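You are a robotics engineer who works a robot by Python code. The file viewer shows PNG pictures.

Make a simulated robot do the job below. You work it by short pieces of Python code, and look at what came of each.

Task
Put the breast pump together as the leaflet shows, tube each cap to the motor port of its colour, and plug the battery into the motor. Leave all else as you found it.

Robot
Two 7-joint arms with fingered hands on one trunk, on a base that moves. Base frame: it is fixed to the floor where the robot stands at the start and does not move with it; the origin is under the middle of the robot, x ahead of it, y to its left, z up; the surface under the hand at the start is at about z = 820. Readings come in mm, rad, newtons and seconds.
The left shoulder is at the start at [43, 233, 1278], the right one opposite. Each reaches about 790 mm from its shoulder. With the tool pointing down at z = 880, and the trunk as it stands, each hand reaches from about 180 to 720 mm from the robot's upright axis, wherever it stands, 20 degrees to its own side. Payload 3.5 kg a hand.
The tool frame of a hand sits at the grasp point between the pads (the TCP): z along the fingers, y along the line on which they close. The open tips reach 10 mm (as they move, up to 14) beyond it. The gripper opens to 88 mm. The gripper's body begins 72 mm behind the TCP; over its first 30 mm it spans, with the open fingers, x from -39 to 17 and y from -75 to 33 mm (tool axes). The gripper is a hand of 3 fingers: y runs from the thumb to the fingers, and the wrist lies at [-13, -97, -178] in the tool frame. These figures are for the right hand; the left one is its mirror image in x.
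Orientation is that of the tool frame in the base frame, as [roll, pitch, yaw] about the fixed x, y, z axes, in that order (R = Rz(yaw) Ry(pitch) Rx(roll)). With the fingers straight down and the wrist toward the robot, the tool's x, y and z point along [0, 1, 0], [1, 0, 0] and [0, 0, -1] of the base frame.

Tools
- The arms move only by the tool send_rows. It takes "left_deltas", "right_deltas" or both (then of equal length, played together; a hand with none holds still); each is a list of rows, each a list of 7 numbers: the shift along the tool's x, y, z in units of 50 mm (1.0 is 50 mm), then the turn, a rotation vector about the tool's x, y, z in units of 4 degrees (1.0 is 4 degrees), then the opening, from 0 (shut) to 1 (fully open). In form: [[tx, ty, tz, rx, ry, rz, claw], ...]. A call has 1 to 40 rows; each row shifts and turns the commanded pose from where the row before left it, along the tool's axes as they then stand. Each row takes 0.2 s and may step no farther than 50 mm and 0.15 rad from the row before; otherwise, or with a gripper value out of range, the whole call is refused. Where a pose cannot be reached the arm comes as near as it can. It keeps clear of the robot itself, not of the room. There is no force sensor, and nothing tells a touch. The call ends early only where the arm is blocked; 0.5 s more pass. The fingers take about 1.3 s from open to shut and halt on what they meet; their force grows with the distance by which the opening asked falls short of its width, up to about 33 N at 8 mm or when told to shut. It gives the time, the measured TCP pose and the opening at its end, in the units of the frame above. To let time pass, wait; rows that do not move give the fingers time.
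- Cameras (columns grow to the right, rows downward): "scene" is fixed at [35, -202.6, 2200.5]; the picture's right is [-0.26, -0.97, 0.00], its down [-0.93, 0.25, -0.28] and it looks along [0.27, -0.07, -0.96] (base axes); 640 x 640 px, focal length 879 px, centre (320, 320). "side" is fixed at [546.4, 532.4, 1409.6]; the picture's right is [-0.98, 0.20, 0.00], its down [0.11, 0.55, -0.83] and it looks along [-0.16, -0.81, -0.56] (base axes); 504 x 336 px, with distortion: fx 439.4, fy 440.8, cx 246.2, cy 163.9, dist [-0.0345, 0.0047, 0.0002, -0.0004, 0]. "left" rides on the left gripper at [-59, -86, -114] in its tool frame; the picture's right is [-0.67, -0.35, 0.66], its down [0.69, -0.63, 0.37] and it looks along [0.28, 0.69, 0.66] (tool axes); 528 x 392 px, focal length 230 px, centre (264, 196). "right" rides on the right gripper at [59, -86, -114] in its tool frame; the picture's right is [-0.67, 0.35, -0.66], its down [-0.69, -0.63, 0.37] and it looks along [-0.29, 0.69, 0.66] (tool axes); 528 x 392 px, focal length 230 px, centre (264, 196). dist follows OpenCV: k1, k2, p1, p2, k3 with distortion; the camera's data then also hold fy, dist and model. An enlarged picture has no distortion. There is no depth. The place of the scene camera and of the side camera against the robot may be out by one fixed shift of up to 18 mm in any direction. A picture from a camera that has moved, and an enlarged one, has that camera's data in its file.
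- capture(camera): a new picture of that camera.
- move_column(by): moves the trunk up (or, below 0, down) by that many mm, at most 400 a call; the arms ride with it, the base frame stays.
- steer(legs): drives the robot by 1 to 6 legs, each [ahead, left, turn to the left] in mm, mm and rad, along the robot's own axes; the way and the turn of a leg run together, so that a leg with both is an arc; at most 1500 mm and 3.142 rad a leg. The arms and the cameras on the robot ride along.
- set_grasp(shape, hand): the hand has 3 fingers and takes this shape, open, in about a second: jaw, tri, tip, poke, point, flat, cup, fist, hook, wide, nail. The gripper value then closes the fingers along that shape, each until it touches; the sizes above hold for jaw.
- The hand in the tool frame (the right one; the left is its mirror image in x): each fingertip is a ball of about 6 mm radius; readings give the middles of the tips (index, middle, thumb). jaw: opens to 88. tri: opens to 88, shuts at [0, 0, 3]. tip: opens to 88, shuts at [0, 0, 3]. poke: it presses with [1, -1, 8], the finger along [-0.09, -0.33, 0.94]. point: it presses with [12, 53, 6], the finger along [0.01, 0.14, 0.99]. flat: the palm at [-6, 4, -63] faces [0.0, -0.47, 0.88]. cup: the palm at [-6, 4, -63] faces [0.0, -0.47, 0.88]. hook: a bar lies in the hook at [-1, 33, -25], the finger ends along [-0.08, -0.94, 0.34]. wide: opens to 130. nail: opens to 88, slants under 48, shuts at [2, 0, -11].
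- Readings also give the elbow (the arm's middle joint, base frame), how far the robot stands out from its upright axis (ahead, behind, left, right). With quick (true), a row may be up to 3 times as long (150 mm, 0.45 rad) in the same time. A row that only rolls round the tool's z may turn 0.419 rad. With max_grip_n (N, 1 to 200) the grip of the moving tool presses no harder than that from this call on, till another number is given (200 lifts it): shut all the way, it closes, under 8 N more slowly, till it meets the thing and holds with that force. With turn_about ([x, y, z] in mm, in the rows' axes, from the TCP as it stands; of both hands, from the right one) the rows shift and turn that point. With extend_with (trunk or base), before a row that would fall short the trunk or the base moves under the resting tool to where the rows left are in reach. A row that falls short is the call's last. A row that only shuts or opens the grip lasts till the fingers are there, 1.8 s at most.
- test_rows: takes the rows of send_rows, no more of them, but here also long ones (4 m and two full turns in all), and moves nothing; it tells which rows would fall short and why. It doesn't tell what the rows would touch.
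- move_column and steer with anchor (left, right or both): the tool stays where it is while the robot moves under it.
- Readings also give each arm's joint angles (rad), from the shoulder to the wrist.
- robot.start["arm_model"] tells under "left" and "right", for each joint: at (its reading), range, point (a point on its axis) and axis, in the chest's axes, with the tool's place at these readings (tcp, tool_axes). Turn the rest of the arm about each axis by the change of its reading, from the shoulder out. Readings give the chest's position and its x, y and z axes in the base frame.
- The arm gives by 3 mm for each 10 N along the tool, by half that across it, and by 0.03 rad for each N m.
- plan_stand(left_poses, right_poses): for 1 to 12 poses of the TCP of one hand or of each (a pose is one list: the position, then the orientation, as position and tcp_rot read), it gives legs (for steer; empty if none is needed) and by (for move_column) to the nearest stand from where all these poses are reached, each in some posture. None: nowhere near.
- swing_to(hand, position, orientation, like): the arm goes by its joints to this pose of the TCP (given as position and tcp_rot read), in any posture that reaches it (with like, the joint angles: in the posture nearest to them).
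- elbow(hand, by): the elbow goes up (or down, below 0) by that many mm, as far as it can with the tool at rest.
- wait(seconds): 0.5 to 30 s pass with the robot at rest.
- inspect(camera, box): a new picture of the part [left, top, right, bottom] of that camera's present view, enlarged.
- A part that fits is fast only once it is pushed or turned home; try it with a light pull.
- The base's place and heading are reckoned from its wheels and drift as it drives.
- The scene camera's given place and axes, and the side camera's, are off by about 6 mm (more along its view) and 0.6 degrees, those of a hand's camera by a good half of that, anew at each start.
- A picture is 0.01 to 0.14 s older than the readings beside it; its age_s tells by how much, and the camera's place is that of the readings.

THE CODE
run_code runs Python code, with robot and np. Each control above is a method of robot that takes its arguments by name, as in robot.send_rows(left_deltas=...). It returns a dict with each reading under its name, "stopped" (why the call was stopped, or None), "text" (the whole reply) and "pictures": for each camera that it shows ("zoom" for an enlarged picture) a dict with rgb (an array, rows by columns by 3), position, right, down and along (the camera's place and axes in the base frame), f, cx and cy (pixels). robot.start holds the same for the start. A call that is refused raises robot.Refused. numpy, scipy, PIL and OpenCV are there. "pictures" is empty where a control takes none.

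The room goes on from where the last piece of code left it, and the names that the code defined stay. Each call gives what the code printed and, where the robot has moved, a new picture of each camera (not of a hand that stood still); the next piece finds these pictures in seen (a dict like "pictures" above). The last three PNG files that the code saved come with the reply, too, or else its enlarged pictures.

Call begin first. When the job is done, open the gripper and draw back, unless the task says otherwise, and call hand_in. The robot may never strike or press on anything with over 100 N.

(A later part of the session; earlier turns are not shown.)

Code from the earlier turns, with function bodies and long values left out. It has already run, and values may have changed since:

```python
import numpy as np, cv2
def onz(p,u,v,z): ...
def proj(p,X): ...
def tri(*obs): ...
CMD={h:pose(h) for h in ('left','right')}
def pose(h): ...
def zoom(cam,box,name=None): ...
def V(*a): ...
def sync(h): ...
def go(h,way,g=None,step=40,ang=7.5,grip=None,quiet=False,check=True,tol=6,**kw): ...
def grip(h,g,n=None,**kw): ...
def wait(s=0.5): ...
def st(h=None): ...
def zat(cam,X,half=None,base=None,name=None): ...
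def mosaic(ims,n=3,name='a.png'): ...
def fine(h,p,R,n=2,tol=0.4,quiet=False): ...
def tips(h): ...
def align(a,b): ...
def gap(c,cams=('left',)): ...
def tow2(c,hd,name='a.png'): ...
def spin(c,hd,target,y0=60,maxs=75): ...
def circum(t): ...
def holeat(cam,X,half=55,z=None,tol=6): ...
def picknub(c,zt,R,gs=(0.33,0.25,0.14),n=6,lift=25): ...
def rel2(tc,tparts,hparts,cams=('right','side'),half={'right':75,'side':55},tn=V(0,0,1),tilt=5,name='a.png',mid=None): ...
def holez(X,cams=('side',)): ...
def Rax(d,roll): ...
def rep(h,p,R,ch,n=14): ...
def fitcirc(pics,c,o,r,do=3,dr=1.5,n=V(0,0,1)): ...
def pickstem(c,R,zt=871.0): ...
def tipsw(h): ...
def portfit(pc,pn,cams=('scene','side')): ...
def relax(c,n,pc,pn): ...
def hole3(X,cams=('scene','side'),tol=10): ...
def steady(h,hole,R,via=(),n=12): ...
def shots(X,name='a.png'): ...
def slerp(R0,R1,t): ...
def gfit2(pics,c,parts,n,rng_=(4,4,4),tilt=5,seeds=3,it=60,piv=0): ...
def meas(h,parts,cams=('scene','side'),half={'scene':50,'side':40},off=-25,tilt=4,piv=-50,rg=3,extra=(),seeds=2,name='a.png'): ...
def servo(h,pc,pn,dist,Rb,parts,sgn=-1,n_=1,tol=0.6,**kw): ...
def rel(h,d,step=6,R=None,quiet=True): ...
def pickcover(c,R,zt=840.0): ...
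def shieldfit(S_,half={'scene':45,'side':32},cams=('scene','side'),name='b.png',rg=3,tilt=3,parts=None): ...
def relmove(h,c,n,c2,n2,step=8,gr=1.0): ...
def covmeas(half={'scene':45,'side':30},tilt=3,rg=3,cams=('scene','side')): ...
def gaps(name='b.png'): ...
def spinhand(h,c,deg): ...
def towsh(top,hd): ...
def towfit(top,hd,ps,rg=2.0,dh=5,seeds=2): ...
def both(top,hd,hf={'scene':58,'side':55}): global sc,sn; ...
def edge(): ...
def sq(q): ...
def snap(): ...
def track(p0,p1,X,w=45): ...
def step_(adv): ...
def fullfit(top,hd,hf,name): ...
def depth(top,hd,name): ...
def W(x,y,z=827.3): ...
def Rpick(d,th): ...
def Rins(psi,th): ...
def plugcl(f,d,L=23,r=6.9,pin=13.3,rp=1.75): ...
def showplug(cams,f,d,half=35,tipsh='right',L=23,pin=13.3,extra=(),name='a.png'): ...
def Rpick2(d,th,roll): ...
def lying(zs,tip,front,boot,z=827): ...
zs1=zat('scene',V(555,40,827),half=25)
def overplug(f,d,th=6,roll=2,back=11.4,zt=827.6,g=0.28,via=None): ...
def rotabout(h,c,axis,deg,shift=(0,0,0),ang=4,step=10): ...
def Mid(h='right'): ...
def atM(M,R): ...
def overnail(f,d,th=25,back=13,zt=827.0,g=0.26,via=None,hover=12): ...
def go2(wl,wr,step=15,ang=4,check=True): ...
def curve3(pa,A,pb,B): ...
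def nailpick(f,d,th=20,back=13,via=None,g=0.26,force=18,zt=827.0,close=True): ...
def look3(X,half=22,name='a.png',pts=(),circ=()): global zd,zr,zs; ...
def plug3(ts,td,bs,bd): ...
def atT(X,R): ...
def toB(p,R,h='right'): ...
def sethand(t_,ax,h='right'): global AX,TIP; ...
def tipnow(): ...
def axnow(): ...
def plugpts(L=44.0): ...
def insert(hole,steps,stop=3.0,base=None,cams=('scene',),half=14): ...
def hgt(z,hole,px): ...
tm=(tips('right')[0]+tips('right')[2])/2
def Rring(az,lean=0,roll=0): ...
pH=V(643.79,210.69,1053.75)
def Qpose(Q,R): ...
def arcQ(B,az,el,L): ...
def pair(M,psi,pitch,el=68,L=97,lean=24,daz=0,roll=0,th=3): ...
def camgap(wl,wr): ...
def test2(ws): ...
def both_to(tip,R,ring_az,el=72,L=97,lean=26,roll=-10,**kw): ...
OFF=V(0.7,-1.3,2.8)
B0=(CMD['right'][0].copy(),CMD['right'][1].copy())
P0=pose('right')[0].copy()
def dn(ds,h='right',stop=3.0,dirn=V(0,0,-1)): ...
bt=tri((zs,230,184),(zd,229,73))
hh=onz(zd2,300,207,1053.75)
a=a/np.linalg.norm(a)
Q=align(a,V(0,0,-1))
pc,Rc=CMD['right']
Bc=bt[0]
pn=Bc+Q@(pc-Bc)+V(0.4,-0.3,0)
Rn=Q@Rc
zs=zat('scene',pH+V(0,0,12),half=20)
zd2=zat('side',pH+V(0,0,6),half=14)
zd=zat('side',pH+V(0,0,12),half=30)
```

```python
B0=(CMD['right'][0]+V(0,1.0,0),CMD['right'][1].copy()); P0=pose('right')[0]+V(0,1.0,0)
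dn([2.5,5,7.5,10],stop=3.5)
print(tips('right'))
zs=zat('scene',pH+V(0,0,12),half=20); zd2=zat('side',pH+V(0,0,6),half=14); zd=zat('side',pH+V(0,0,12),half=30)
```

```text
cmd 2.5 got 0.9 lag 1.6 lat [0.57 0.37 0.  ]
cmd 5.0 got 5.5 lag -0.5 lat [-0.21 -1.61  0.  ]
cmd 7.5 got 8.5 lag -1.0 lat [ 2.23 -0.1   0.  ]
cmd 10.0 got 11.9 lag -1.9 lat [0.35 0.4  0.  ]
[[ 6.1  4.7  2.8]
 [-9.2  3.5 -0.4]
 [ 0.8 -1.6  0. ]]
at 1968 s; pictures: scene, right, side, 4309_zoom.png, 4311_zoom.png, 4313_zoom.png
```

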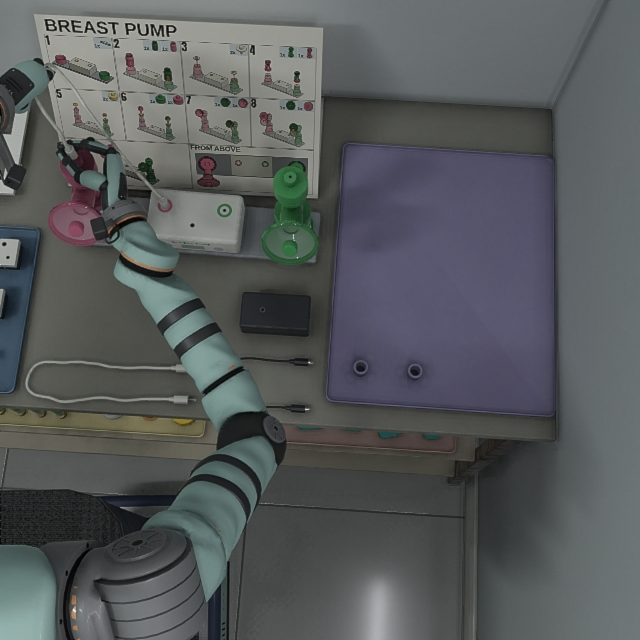

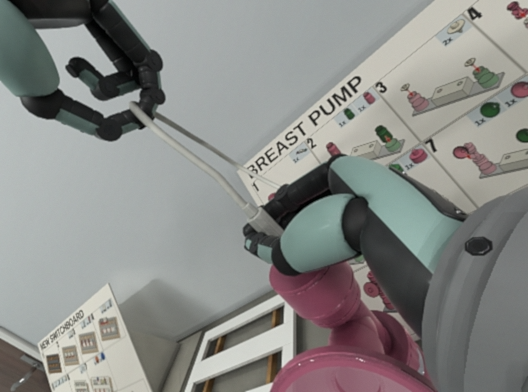

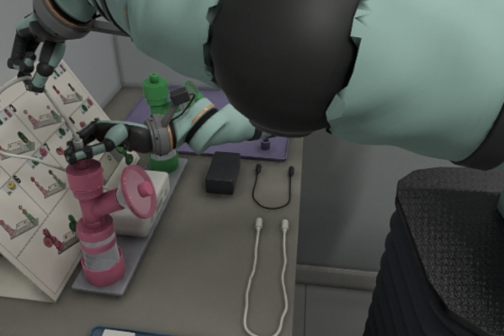

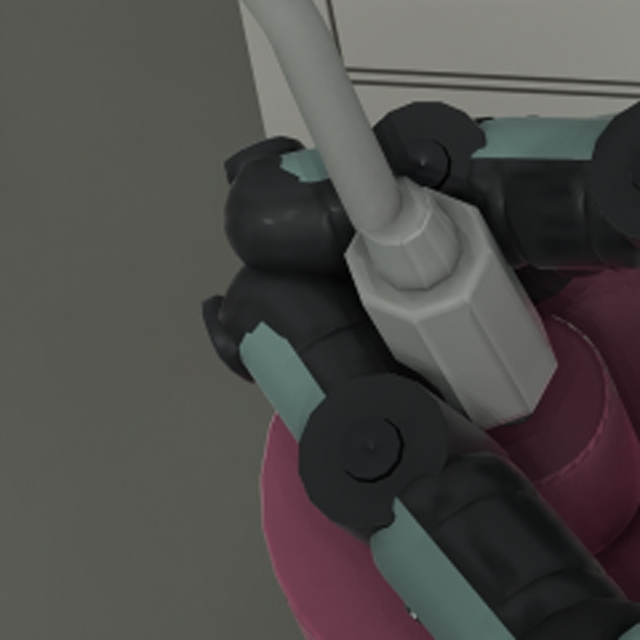

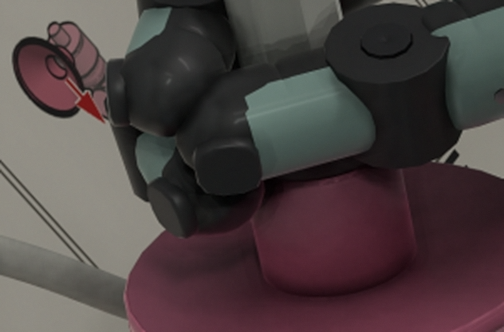

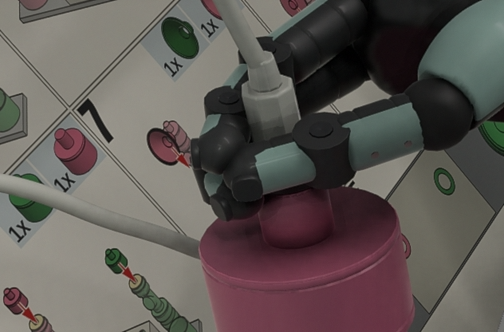

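```python
bt=tri((zs,397,213),(zd,258,58)); print(bt)
pc,Rc=CMD['right']
dv=pH-bt[0]; dv[2]=0; print(dv)
go('right',[(pc+dv*0.9,Rc)],step=2,check=False)
st(); print(tips('right'))
zs=zat('scene',pH+V(0,0,12),half=20); zd=zat('side',pH+V(0,0,12),half=30)
```

```text
(array([ 643.03,  197.56, 1090.28]), array([0.39, 0.39]))
[ 0.76 13.13  0.  ]
right [ 644.31  225.1  1064.8 ] err [-0.81  0.69 -0.65] rot [-0.2   0.03  0.07] w 2.5 elb [ 254.  -75. 1029.]
left [ 676.67  227.82 1169.8 ] x [0.48 0.77 0.43] y [ 0.8  -0.58  0.15] z [ 0.37  0.27 -0.89] w 0.0 J [ 1.75  0.36 -1.39  1.01  1.33 -1.09  0.7 ] el [ 335.  455. 1319.]
right [ 644.31  225.1  1064.8 ] x [-0.03  0.01  1.  ] y [ 0.94 -0.35  0.03] z [0.35 0.94 0.  ] w 2.5 J [ 0.59  0.36 -0.5   1.43  0.02 -0.19  2.2 ] el [ 254.  -75. 1029.]
[[ 6.1  4.7  2.8]
 [-8.8  4.2  1.2]
 [ 0.8 -1.6  0. ]]
at 1969 s; pictures: scene, right, side, 4317_zoom.png, 4319_zoom.png
```

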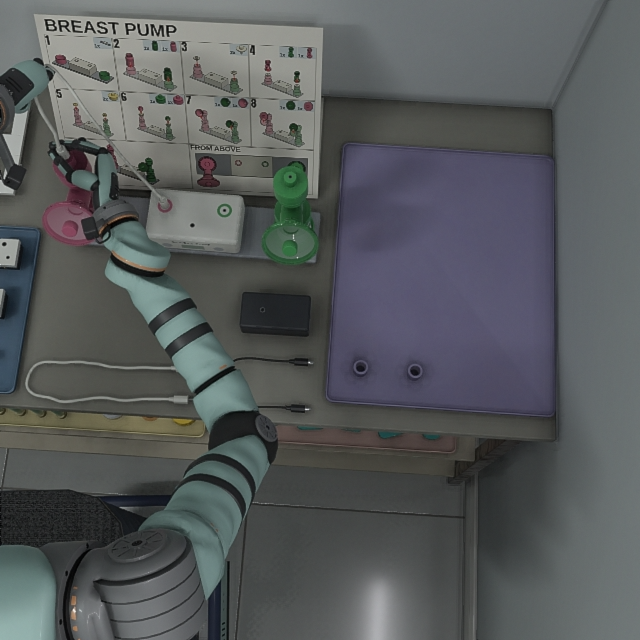

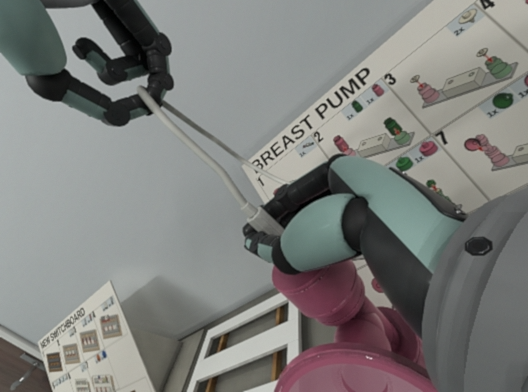

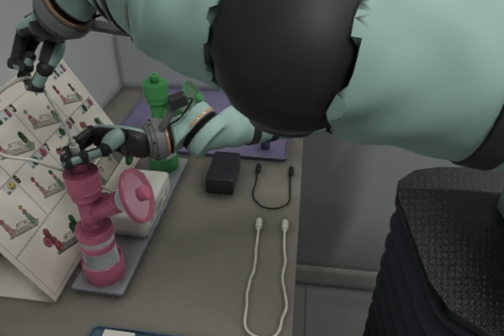

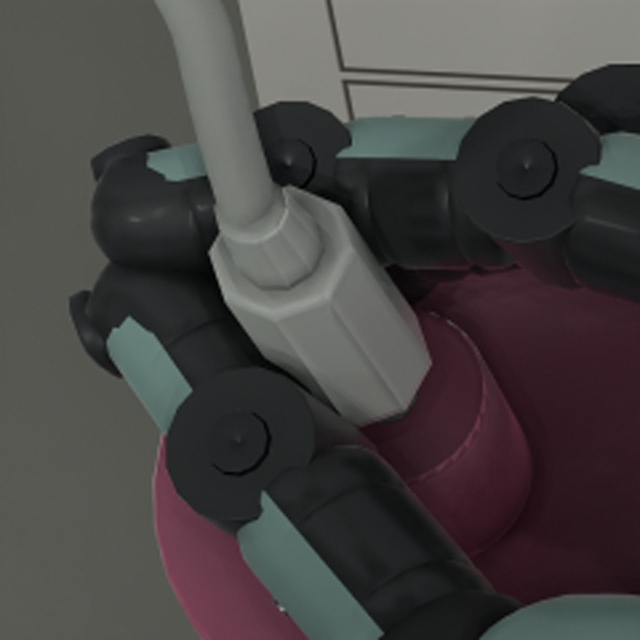

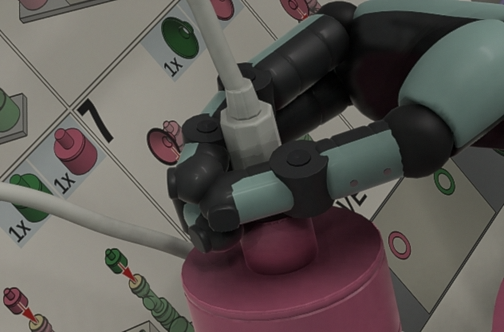

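```python
grip('right',22/88)
pc,Rc=CMD['right']
go('right',[(pc+V(0,0,8),Rc)],step=4,check=False)
wait(0.5)
st(); print(tips('right'))
zs=zat('scene',pH+V(0,0,12),half=20); zd=zat('side',pH+V(0,0,12),half=30)
```

```text
right [ 644.22  224.75 1064.7 ] err [-0.89  0.34 -0.75] rot [-0.11  0.01  0.07] w 20.3 elb [ 254.  -75. 1029.]
right [ 645.39  223.25 1073.2 ] err [ 0.28 -1.15 -0.25] rot [-0.11  0.01  0.07] w 20.9 elb [ 260.  -77. 1032.]
left [ 676.71  227.72 1169.9 ] x [0.48 0.77 0.43] y [ 0.8  -0.58  0.15] z [ 0.37  0.27 -0.89] w 0.0 J [ 1.75  0.36 -1.39  1.01  1.33 -1.09  0.7 ] el [ 335.  455. 1319.]
right [ 645.19  223.5  1073.1 ] x [-0.03  0.    1.  ] y [ 0.94 -0.35  0.03] z [0.35 0.94 0.  ] w 20.9 J [ 0.6   0.37 -0.5   1.45  0.04 -0.22  2.2 ] el [ 260.  -77. 1032.]
[[  5.1  16.4   4.2]
 [ -9.3  15.9   3. ]
 [ -0.2 -16.9   2.6]]
at 1972 s; pictures: scene, right, side, 4325_zoom.png, 4327_zoom.png
```

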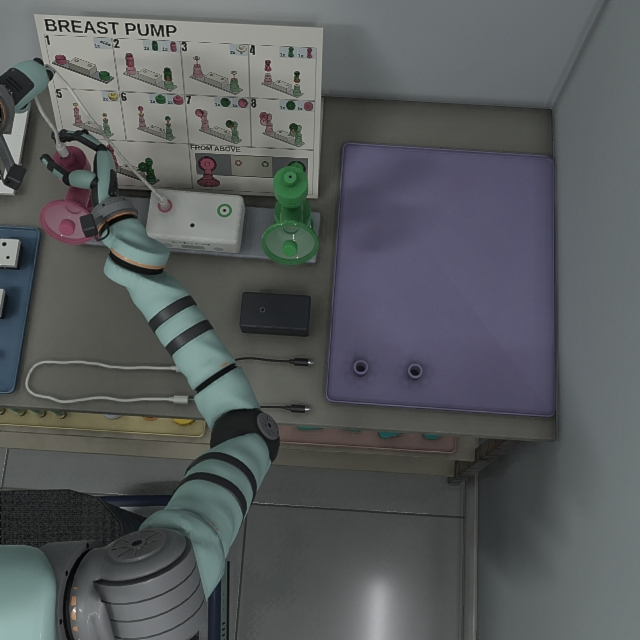

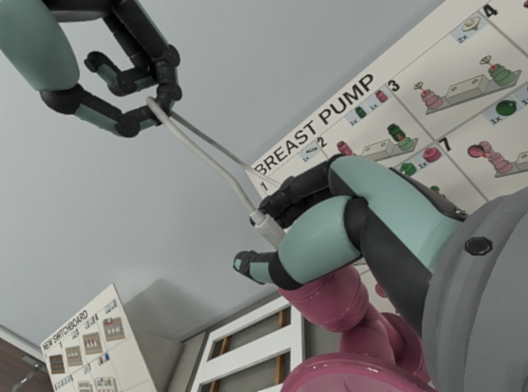

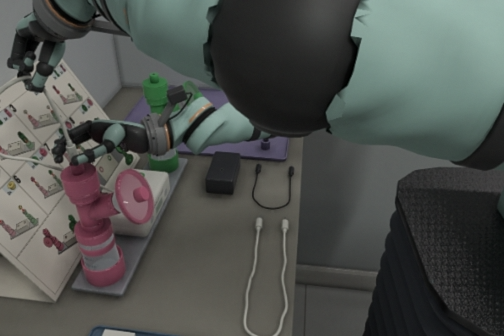

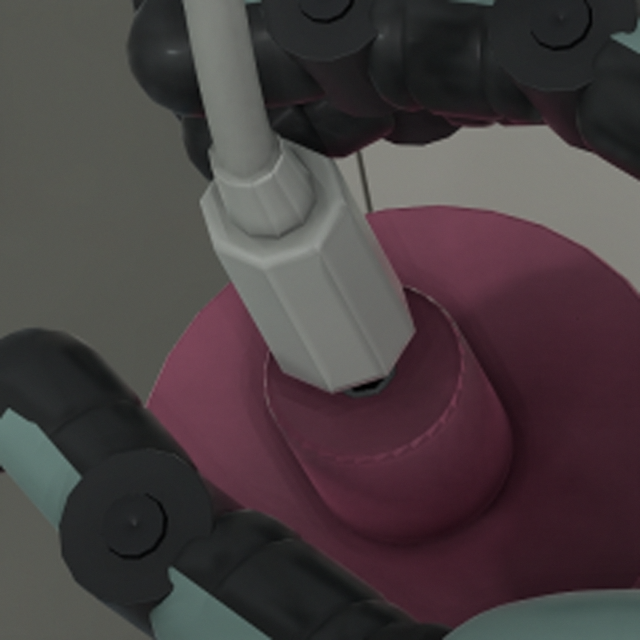

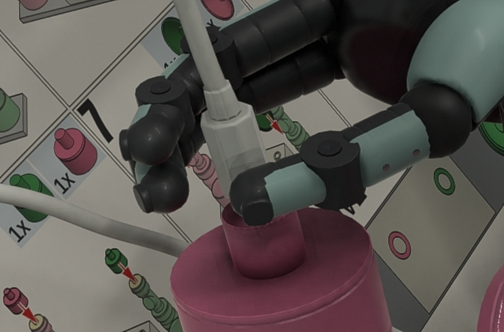

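```python
bt=tri((zs,245,159),(zd,217,89)); print(bt)
pc,Rc=CMD['right']
go('right',[(pc-Rc[:,2]*42+V(0,0,6),Rc)],step=10,check=False)
r=robot.set_grasp(shape='nail',hand='right'); print(r['stopped'])
sync('right')
grip('right',0.26,n=5)
wait(0.5)
st(); print(tips('right')); print(tm)
zs=zat('scene',pH+V(0,0,12),half=20); zd=zat('side',pH+V(0,0,12),half=30)
```

```text
(array([ 647.43,  211.64, 1089.36]), array([0.12, 0.12]))
right [ 630.1   183.94 1078.  ] err [-0.44 -1.07 -1.18] rot [-0.11  0.01  0.07] w 20.9 elb [ 241. -117. 1039.]
None
right [ 630.25  184.1  1078.2 ] err [0.15 0.16 0.2 ] rot [0. 0. 0.] w 22.9 elb [ 242. -117. 1040.]
left [ 676.68  227.5  1169.9 ] x [0.48 0.77 0.43] y [ 0.8  -0.58  0.15] z [ 0.37  0.27 -0.89] w 0.0 J [ 1.75  0.36 -1.39  1.    1.33 -1.09  0.7 ] el [ 335.  455. 1319.]
right [ 630.25  184.1  1078.2 ] x [-0.03  0.    1.  ] y [ 0.94 -0.35  0.03] z [0.35 0.94 0.  ] w 23.9 J [ 0.55  0.51 -0.51  1.57  0.05 -0.23  2.29] el [ 242. -117. 1040.]
[[  2.4  17.7 -10.2]
 [ -7.5  -2.3 -39.8]
 [  0.9 -17.4 -10.7]]
[  2.85  -1.85 -11.  ]
at 1977 s; pictures: scene, right, side, 4334_zoom.png, 4336_zoom.png
```

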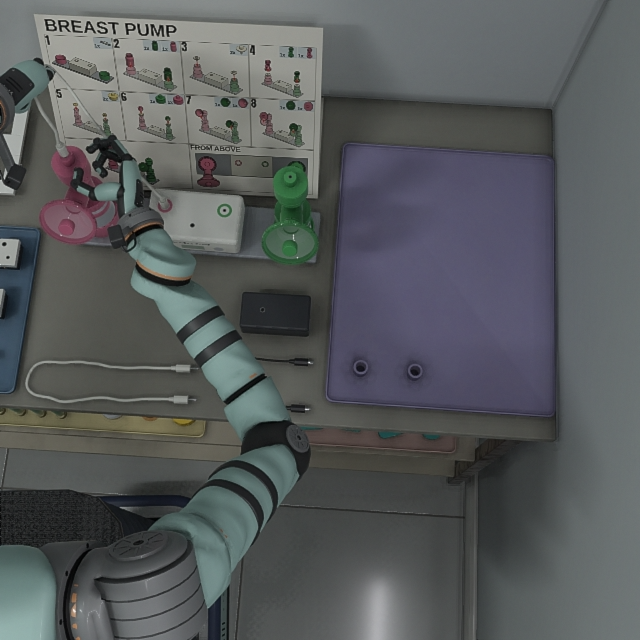

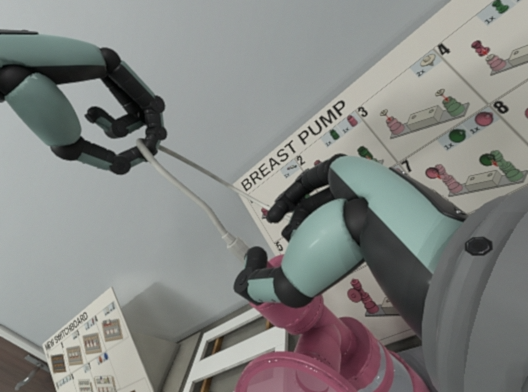

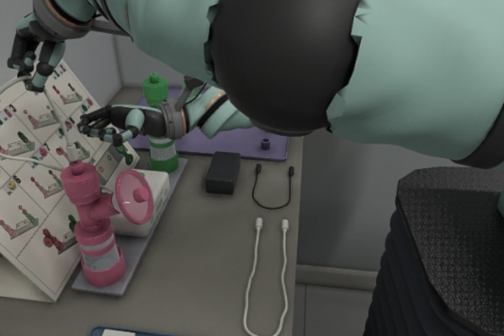

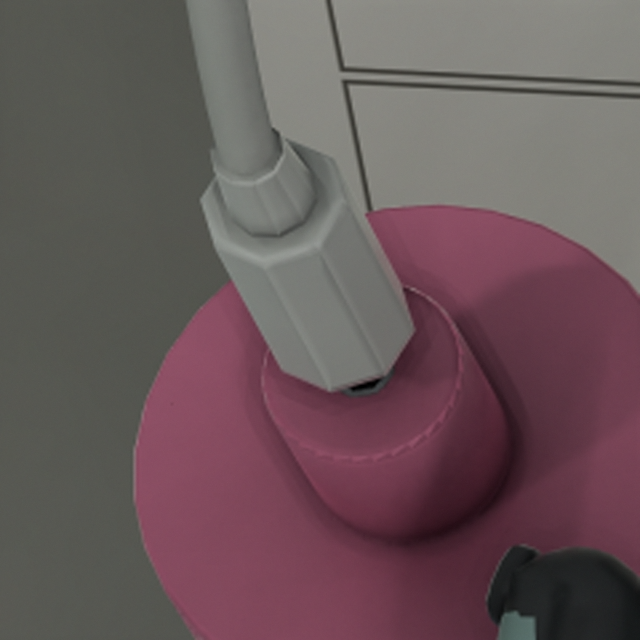

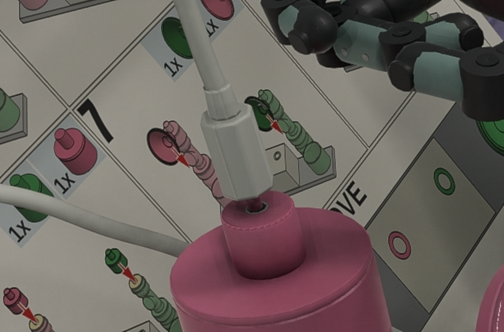

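```python
Rn=Rins(70,5)
M=V(646.6,211.5,1074.0)
NG=V(1.7,0,-10.0)
pn=M-Rn@NG-OFF
go('right',[(pn-Rn[:,2]*20,Rn),(pn,Rn)],step=8,tol=12)
fine('right',pn,Rn)
st()
zs=zat('scene',pH+V(0,0,16),half=22); zd=zat('side',pH+V(0,0,12),half=30)
tw=tipsw('right'); print([np.round(proj(zs,x+OFF),0) for x in tw],[np.round(proj(zd,x+OFF),0) for x in tw], proj(zs,M), proj(zd,M))
```

```text
right [ 649.57  222.83 1069.5 ] err [0.32 0.81 0.87] rot [0.04 0.04 0.06] w 24.0 elb [ 270.  -93. 1053.]
fine right [ 650.96  221.63 1068.1 ] err [ 1.7  -0.39 -0.53] rot [ 0.09  0.15 -0.11] elb [ 273.  -95. 1051.]
left [ 676.74  227.63 1169.9 ] x [0.48 0.77 0.43] y [ 0.8  -0.58  0.15] z [ 0.37  0.27 -0.89] w 0.0 J [ 1.75  0.36 -1.39  1.01  1.33 -1.09  0.7 ] el [ 336.  454. 1321.]
right [ 650.96  221.63 1068.1 ] x [0.03 0.08 1.  ] y [ 0.94 -0.34 -0.  ] z [ 0.34  0.94 -0.09] w 24.0 J [ 0.67  0.46 -0.59  1.46  0.12 -0.33  2.29] el [ 273.  -95. 1051.]
[array([393., 104.]), array([591., 426.]), array([227., 414.])] [array([179., 122.]), array([331., 110.]), array([283., 161.])] [297.1  270.79] [234.8  141.63]
at 1980 s; pictures: scene, right, side, 4343_zoom.png, 4345_zoom.png
```

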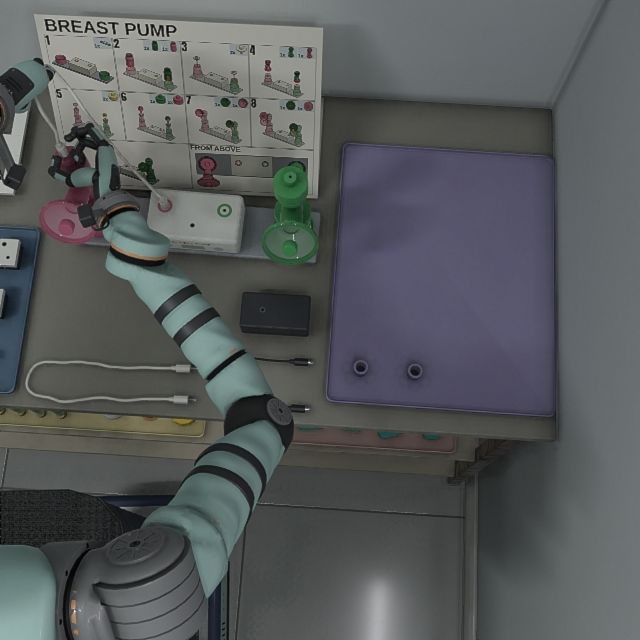

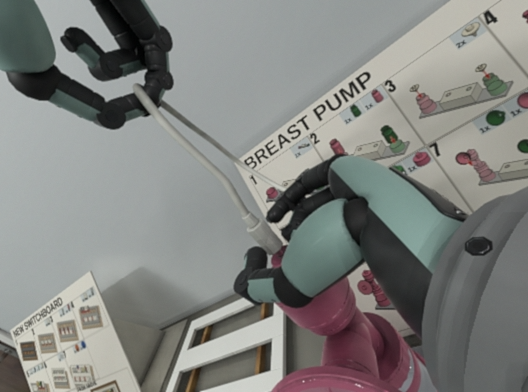

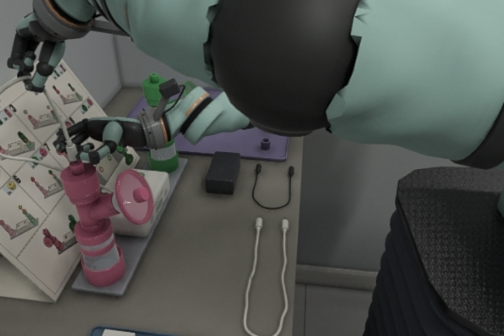

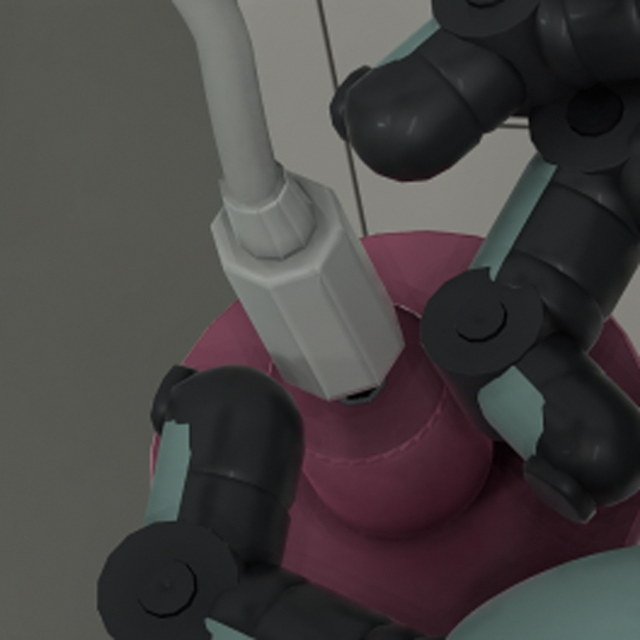

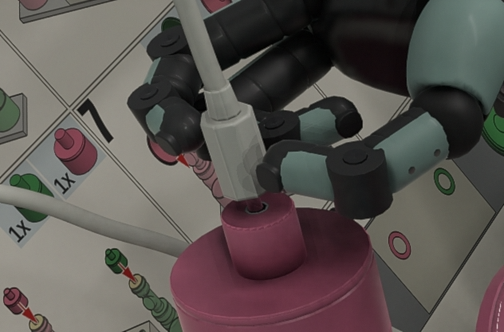

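```python
pr,Rr=pose('right')
Mnow=pr+Rr@NG
Rn=Rins(70,9)
pn=Mnow+V(-0.7,0.8,5.0)-Rn@NG
sync('right')
go('right',[(pn,Rn)],step=4,ang=2,tol=12)
grip('right',0,n=5)
st(); print(tips('right'))
zs=zat('scene',pH+V(0,0,16),half=22); zd=zat('side',pH+V(0,0,12),half=30)
```

```text
right [ 649.73  221.19 1072.4 ] err [-0.44 -1.05 -0.02] rot [-0.22 -0.34 -0.14] w 24.0 elb [ 282. -103. 1068.]
right [ 649.86  221.13 1072.1 ] err [-0.32 -1.11 -0.32] rot [-0.22 -0.34 -0.14] w 8.3 elb [ 282. -103. 1068.]
left [ 676.77  227.53 1169.8 ] x [0.48 0.77 0.43] y [ 0.8  -0.58  0.15] z [ 0.37  0.27 -0.89] w 0.0 J [ 1.75  0.36 -1.39  1.01  1.33 -1.09  0.7 ] el [ 336.  454. 1321.]
right [ 649.86  221.13 1072.1 ] x [0.05 0.15 0.99] y [ 0.94 -0.34  0.01] z [ 0.34  0.93 -0.16] w 8.3 J [ 0.7   0.51 -0.64  1.5   0.18 -0.42  2.29] el [ 282. -103. 1068.]
[[  2.1   9.6 -10.4]
 [ -8.   -3.3 -44.2]
 [  1.4 -12.7 -11.6]]
at 1982 s; pictures: scene, right, side, 4351_zoom.png, 4353_zoom.png
```

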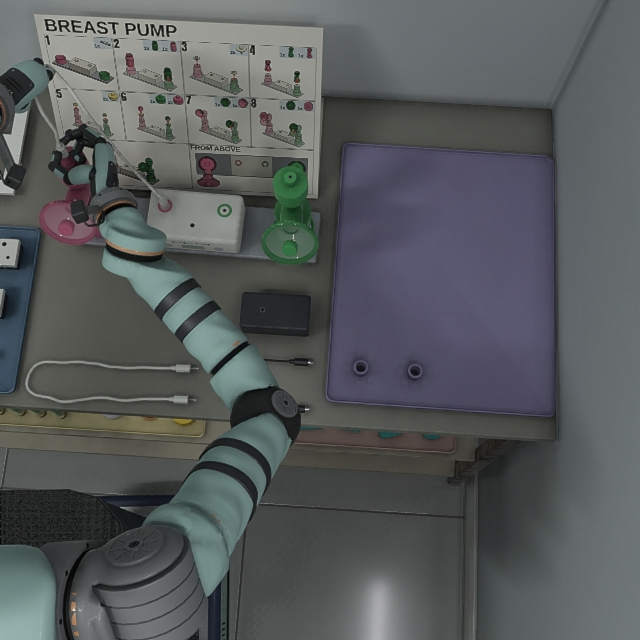

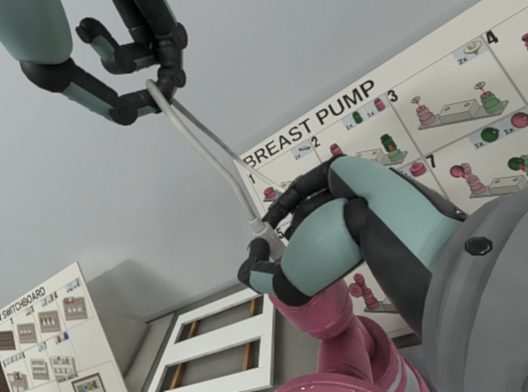

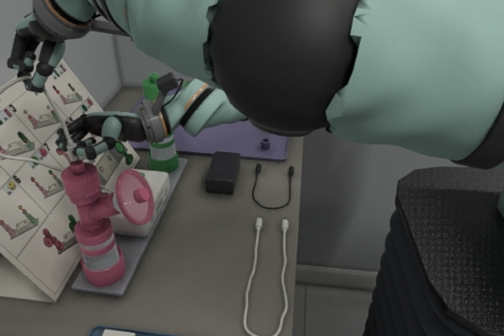

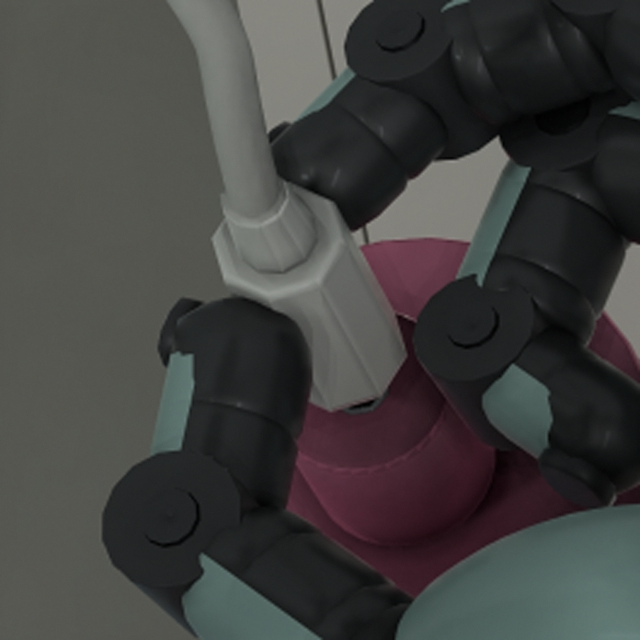

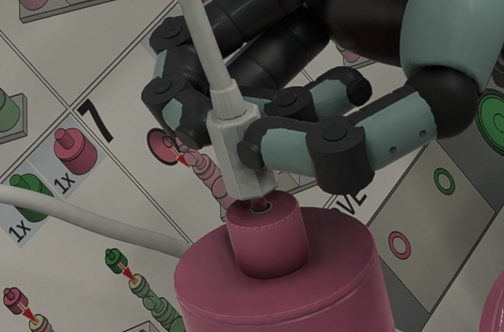

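```python
pl,Rl=CMD['left']
go('left',[(pl+V(-3,-3,-7),Rl)],step=5,tol=14)
grip('right',0,n=15)
B0=(CMD['right'][0].copy(),CMD['right'][1].copy()); P0=pose('right')[0].copy()
dn([3,6,9],stop=5)
print(tips('right'))
zs=zat('scene',pH+V(0,0,16),half=22); zd=zat('side',pH+V(0,0,12),half=30)
```

```text
left [ 673.66  224.94 1163.1 ] err [-0.15  0.82  1.4 ] rot [0. 0. 0.] w 0.0 elb [ 335.  453. 1321.]
right [ 649.73  221.19 1072.2 ] err [-0.44 -1.05 -0.22] rot [-0.22 -0.34 -0.14] w 6.8 elb [ 282. -103. 1068.]
cmd 3.0 got 1.1 lag 1.9 lat [-0.36  0.4   0.  ]
cmd 6.0 got 2.6 lag 3.4 lat [-0.94  1.15  0.  ]
cmd 9.0 got 4.5 lag 4.5 lat [-1.44 -0.73  0.  ]
[[  3.2   8.3 -10.4]
 [ -7.4  -2.8 -49. ]
 [  4.6 -11.1 -12.3]]
at 1989 s; pictures: scene, right, left, side, 4361_zoom.png, 4363_zoom.png
```

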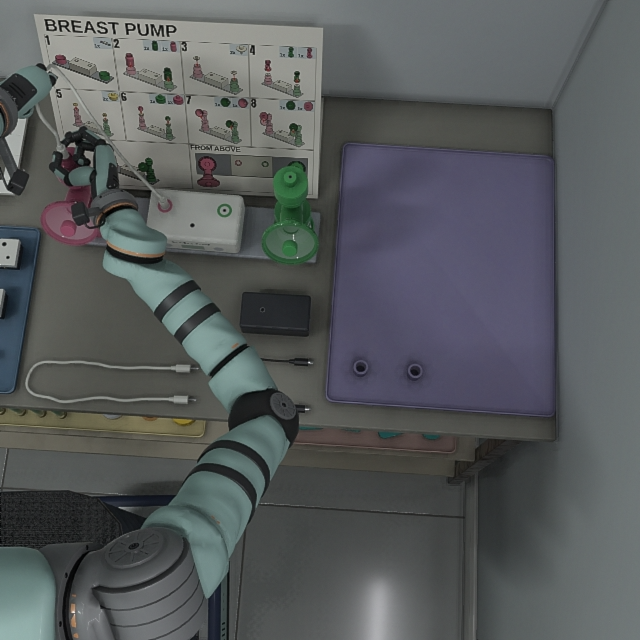

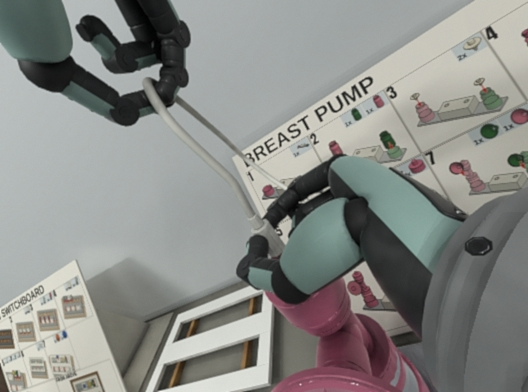

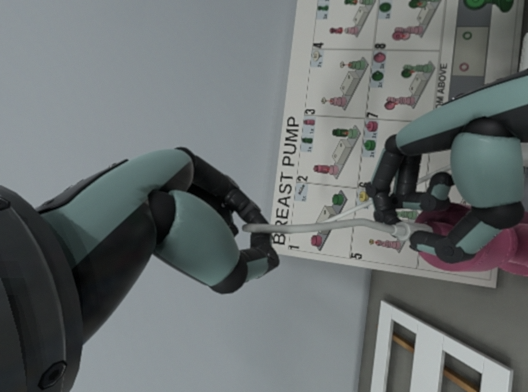

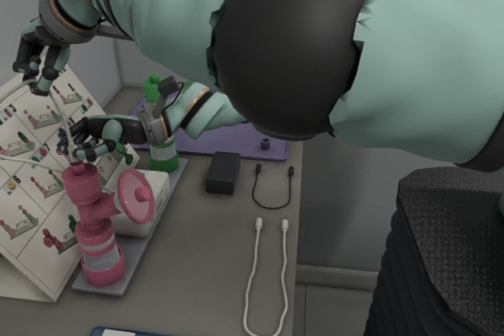

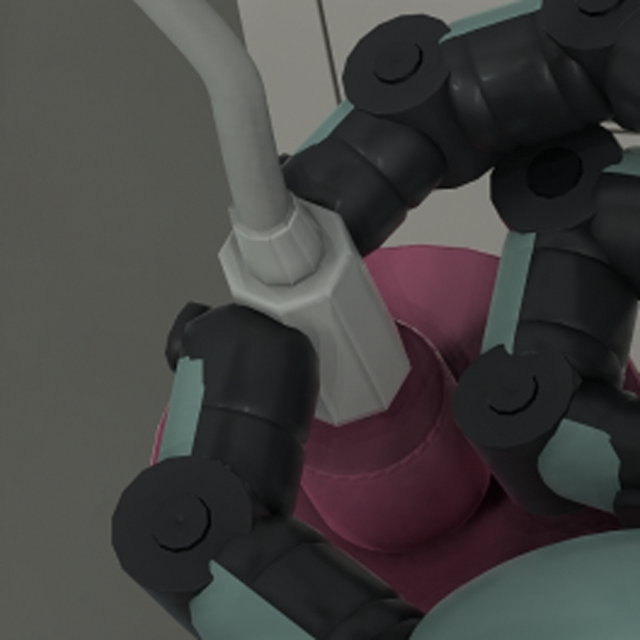

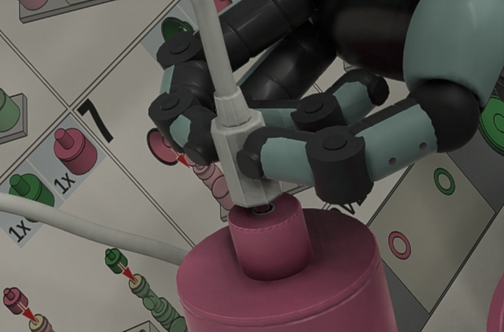

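```python
print(tri((zs,264,220),(zd,227,96)))
dn([11.5,14],stop=8)
print(tips('right'))
zs=zat('scene',pH+V(0,0,16),half=22); zd=zat('side',pH+V(0,0,12),half=30)
```

```text
(array([ 645.56,  210.91, 1086.99]), array([0.29, 0.29]))
cmd 11.5 got 6.4 lag 5.1 lat [0.11 0.89 0.  ]
cmd 14.0 got 8.9 lag 5.1 lat [0.24 0.51 0.  ]
[[  3.2   8.3 -10.4]
 [ -7.4  -2.8 -49. ]
 [  4.6 -11.1 -12.3]]
at 1993 s; pictures: scene, right, side, 4368_zoom.png, 4370_zoom.png
```

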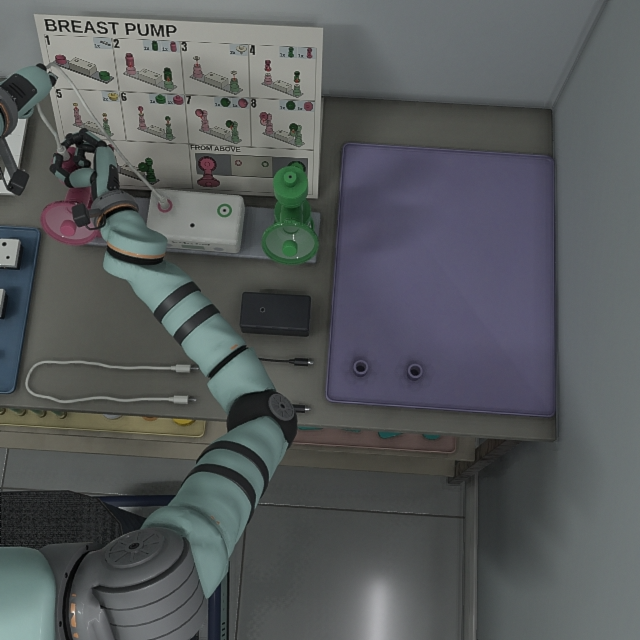

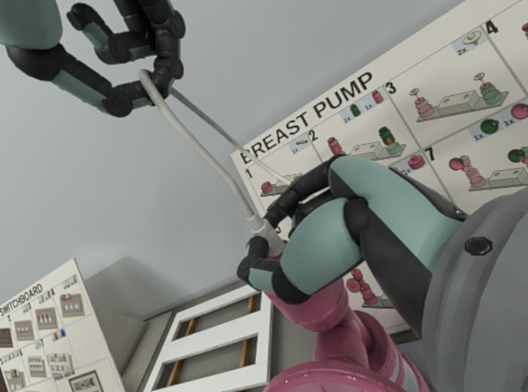

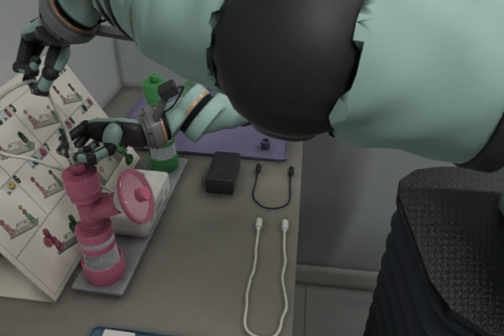

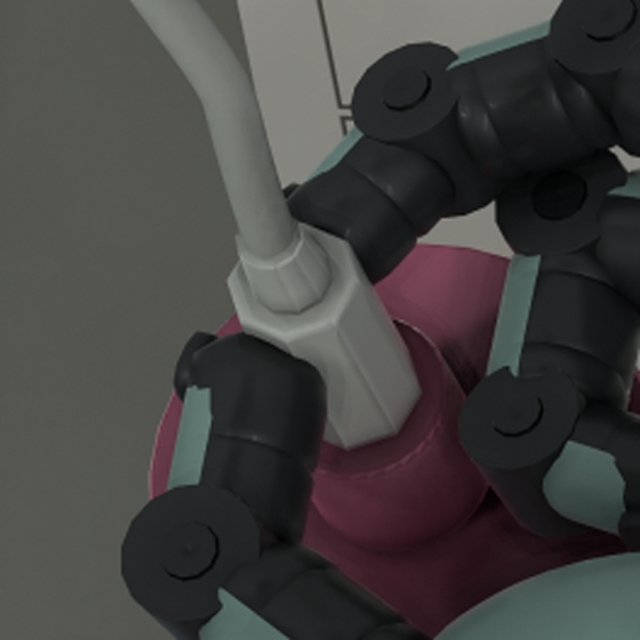

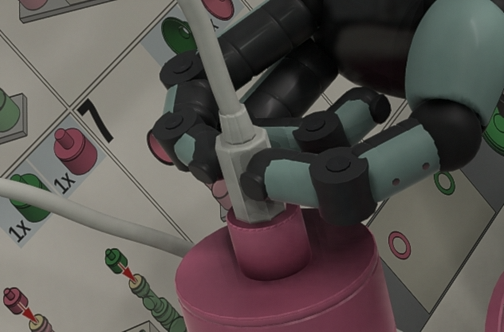

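```python
print(tri((zs,270,248),(zd,232,116)))
dn([16],stop=9)
zs1=zat('scene',pH+V(0,0,16),half=22); zd1=zat('side',pH+V(0,0,12),half=30)
dn([12,8,6,4],stop=9)
print(tips('right'))
zs=zat('scene',pH+V(0,0,16),half=22); zd=zat('side',pH+V(0,0,12),half=30)
mosaic([zs1['rgb'],zs['rgb'],zd1['rgb'],zd['rgb']],n=2)
```

```text
(array([ 645.18,  211.74, 1081.75]), array([0.19, 0.19]))
wanted [ 650.18  222.24 1056.42] at [ 648.68  221.77 1062.4 ] elbow [ 275.13  -97.1  1062.1 ] []
Traceback (most recent call last):
  File "code337", line 2, in <module>
    dn([16],stop=9)
    ~~^^^^^^^^^^^^^
  File "code326", line 4, in dn
    go(h,[(B0[0]+dirn*d_,B0[1])],step=3,check=False,quiet=True)
    ~~^^^^^^^^^^^^^^^^^^^^^^^^^^^^^^^^^^^^^^^^^^^^^^^^^^^^^^^^^
Halt: stopped or off
at 1995 s; pictures: scene, side
```

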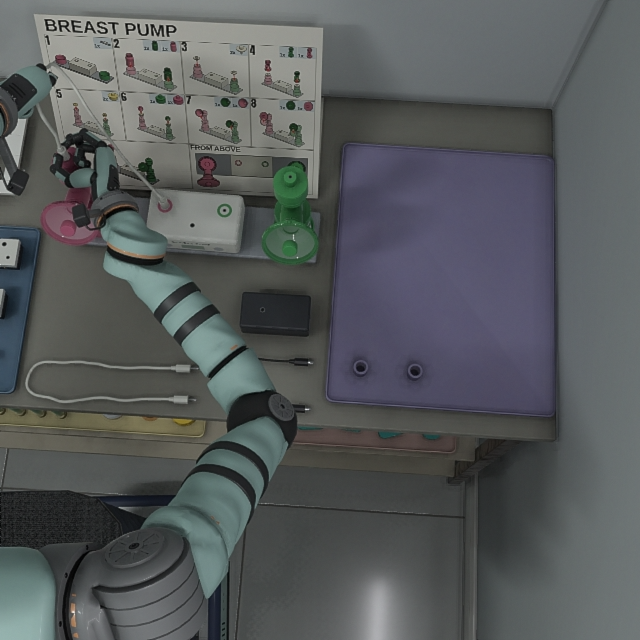

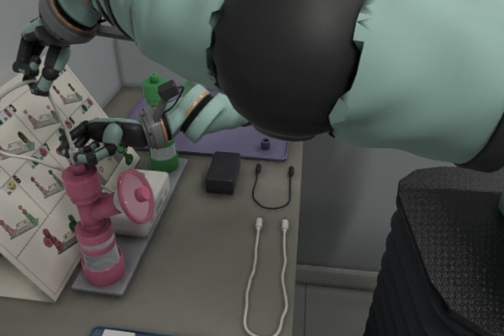

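```python
def dn(ds,h='right',stop=3.0,dirn=V(0,0,-1)):
    for d_ in ds:
        go(h,[(B0[0]+dirn*d_,B0[1])],step=3,check=False,quiet=True,tol=14)
        p_=pose(h)[0]; got=(p_-P0)@dirn
        print('cmd %.1f got %.1f lag %.1f lat'%(d_,got,d_-got),np.round(p_-P0-dirn*got,2))
        if d_-got>stop: print('stop'); break
zs1=zat('scene',pH+V(0,0,16),half=22); zd1=zat('side',pH+V(0,0,12),half=30)
dn([12,8.5],stop=9)
grip('right',0.3)
pc,Rc=CMD['right']
go('right',[(pc-Rc[:,2]*45+V(0,0,5),Rc)],step=8,tol=14)
wait(0.5)
zs=zat('scene',pH+V(0,0,16),half=22); zd=zat('side',pH+V(0,0,12),half=30)
mosaic([zs1['rgb'],zs['rgb'],zd1['rgb'],zd['rgb']],n=2)
```

```text
cmd 12.0 got 8.8 lag 3.2 lat [0.8  1.03 0.  ]
cmd 8.5 got 7.6 lag 0.9 lat [ 0.93 -0.52  0.  ]
right [ 650.51  220.51 1064.2 ] err [ 0.33 -1.73  0.28] rot [-0.2  -0.29 -0.2 ] w 26.9 elb [ 278.  -97. 1060.]
right [ 634.46  177.96 1075.6 ] err [-0.52 -2.52 -0.36] rot [-0.23 -0.38 -0.2 ] w 26.5 elb [ 264. -143. 1074.]
at 2000 s; pictures: scene, right, side, a.png
```

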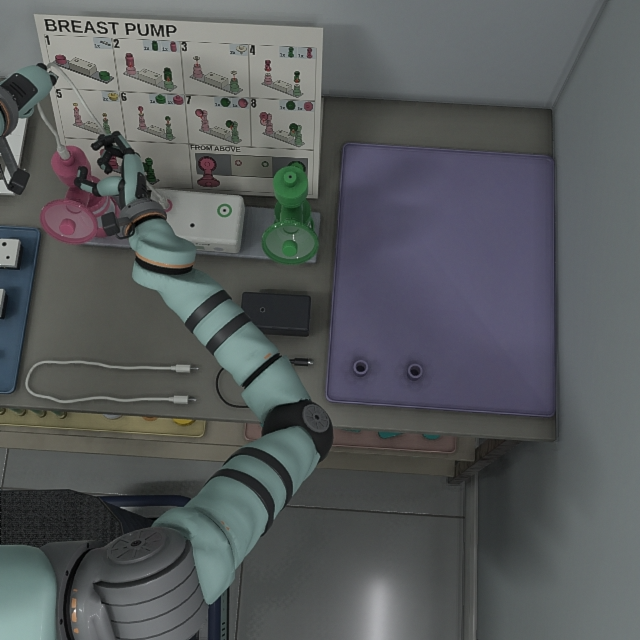

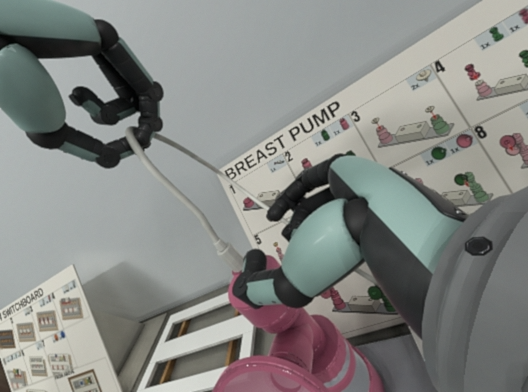

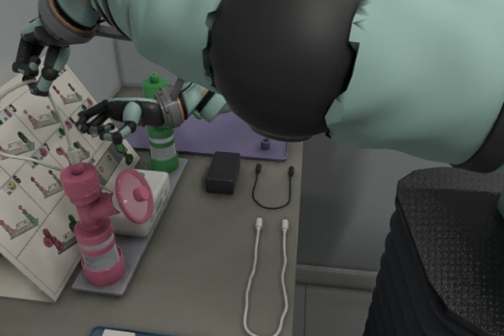

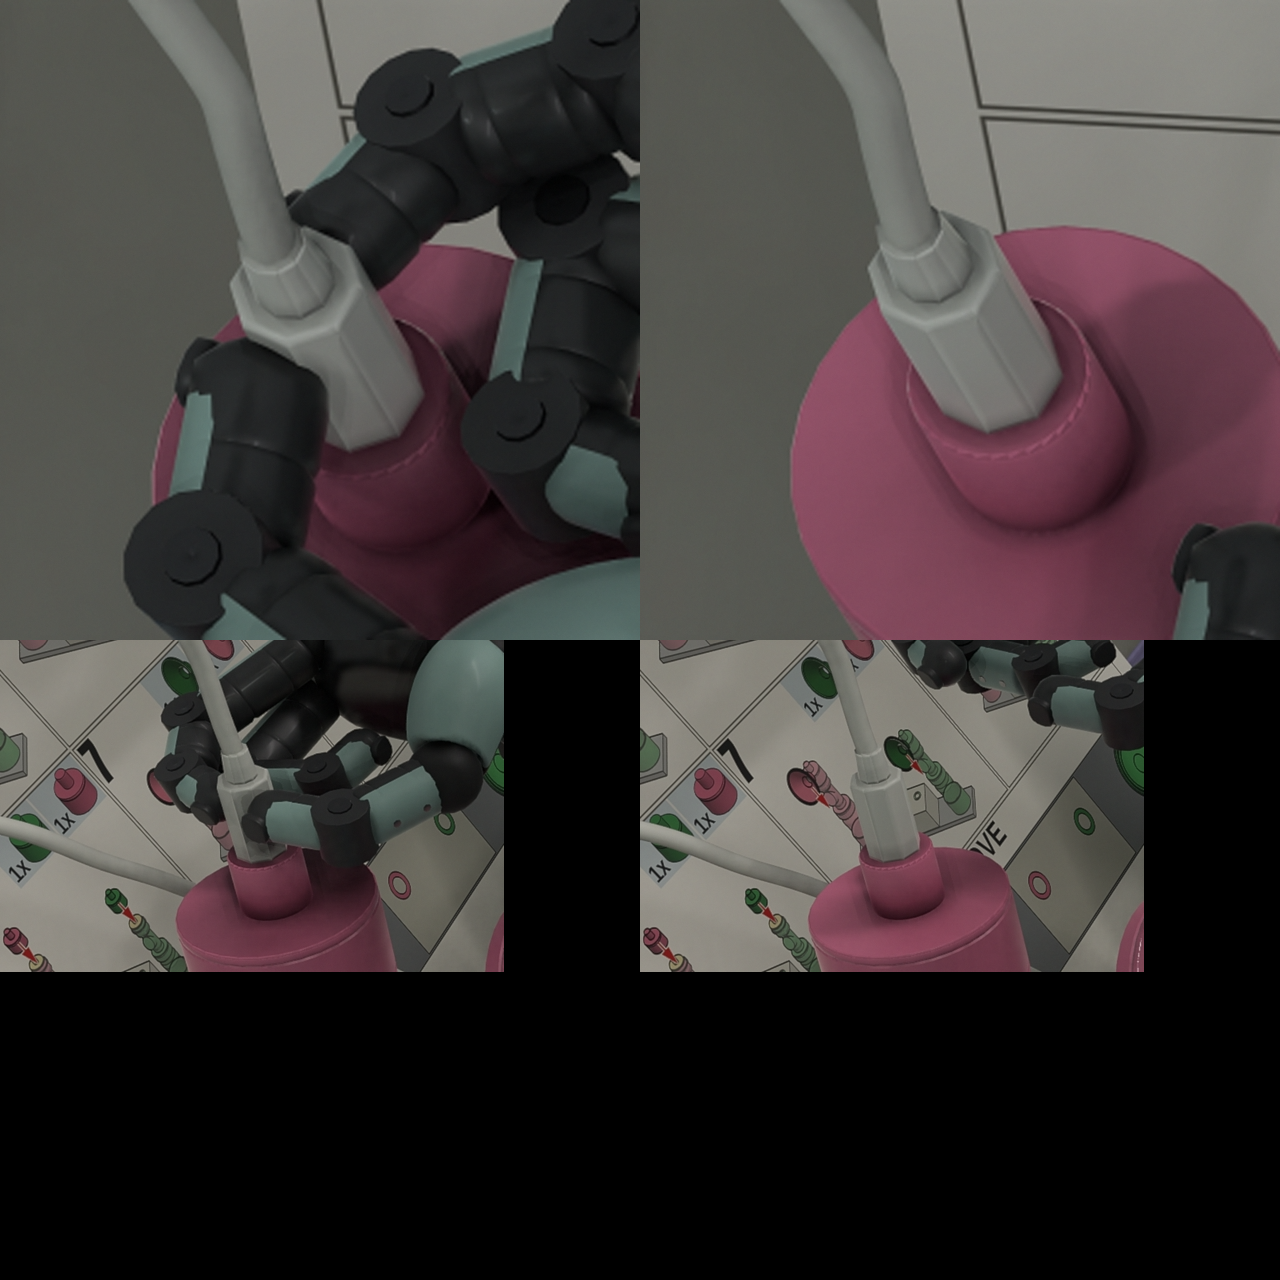

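```python
print(tri((zs,269,230),(zd,227,112)))
pc,Rc=CMD['right']
go('right',[(pc-Rc[:,2]*40+V(-30,0,15),Rc)],step=15,tol=14)
sync('left')
grip('left',0.7,n=10)
wait(0.8)
zl=zoom('left',[100,100,500,392])
st()
```

```text
(array([ 646.39,  211.69, 1082.83]), array([0.07, 0.07]))
right [ 590.79  140.53 1096.6 ] err [-0.68 -2.82 -0.61] rot [-0.2  -0.29 -0.2 ] w 26.5 elb [ 232. -189. 1076.]
left [ 673.55  225.86 1162.  ] err [0.03 0.22 0.3 ] rot [0. 0. 0.] w 62.2 elb [ 336.  454. 1317.]
left [ 673.46  225.82 1162.  ] x [0.48 0.76 0.43] y [ 0.8  -0.59  0.15] z [ 0.37  0.27 -0.89] w 62.2 J [ 1.74  0.36 -1.4   1.02  1.31 -1.09  0.73] el [ 336.  454. 1317.]
right [ 590.94  141.01 1096.6 ] x [0.05 0.15 0.99] y [ 0.94 -0.35  0.01] z [ 0.34  0.93 -0.16] w 26.5 J [ 0.52  0.79 -0.57  1.86  0.29 -0.5   2.35] el [ 233. -193. 1077.]
at 2005 s; pictures: scene, right, left, side, 4393_zoom.png
```

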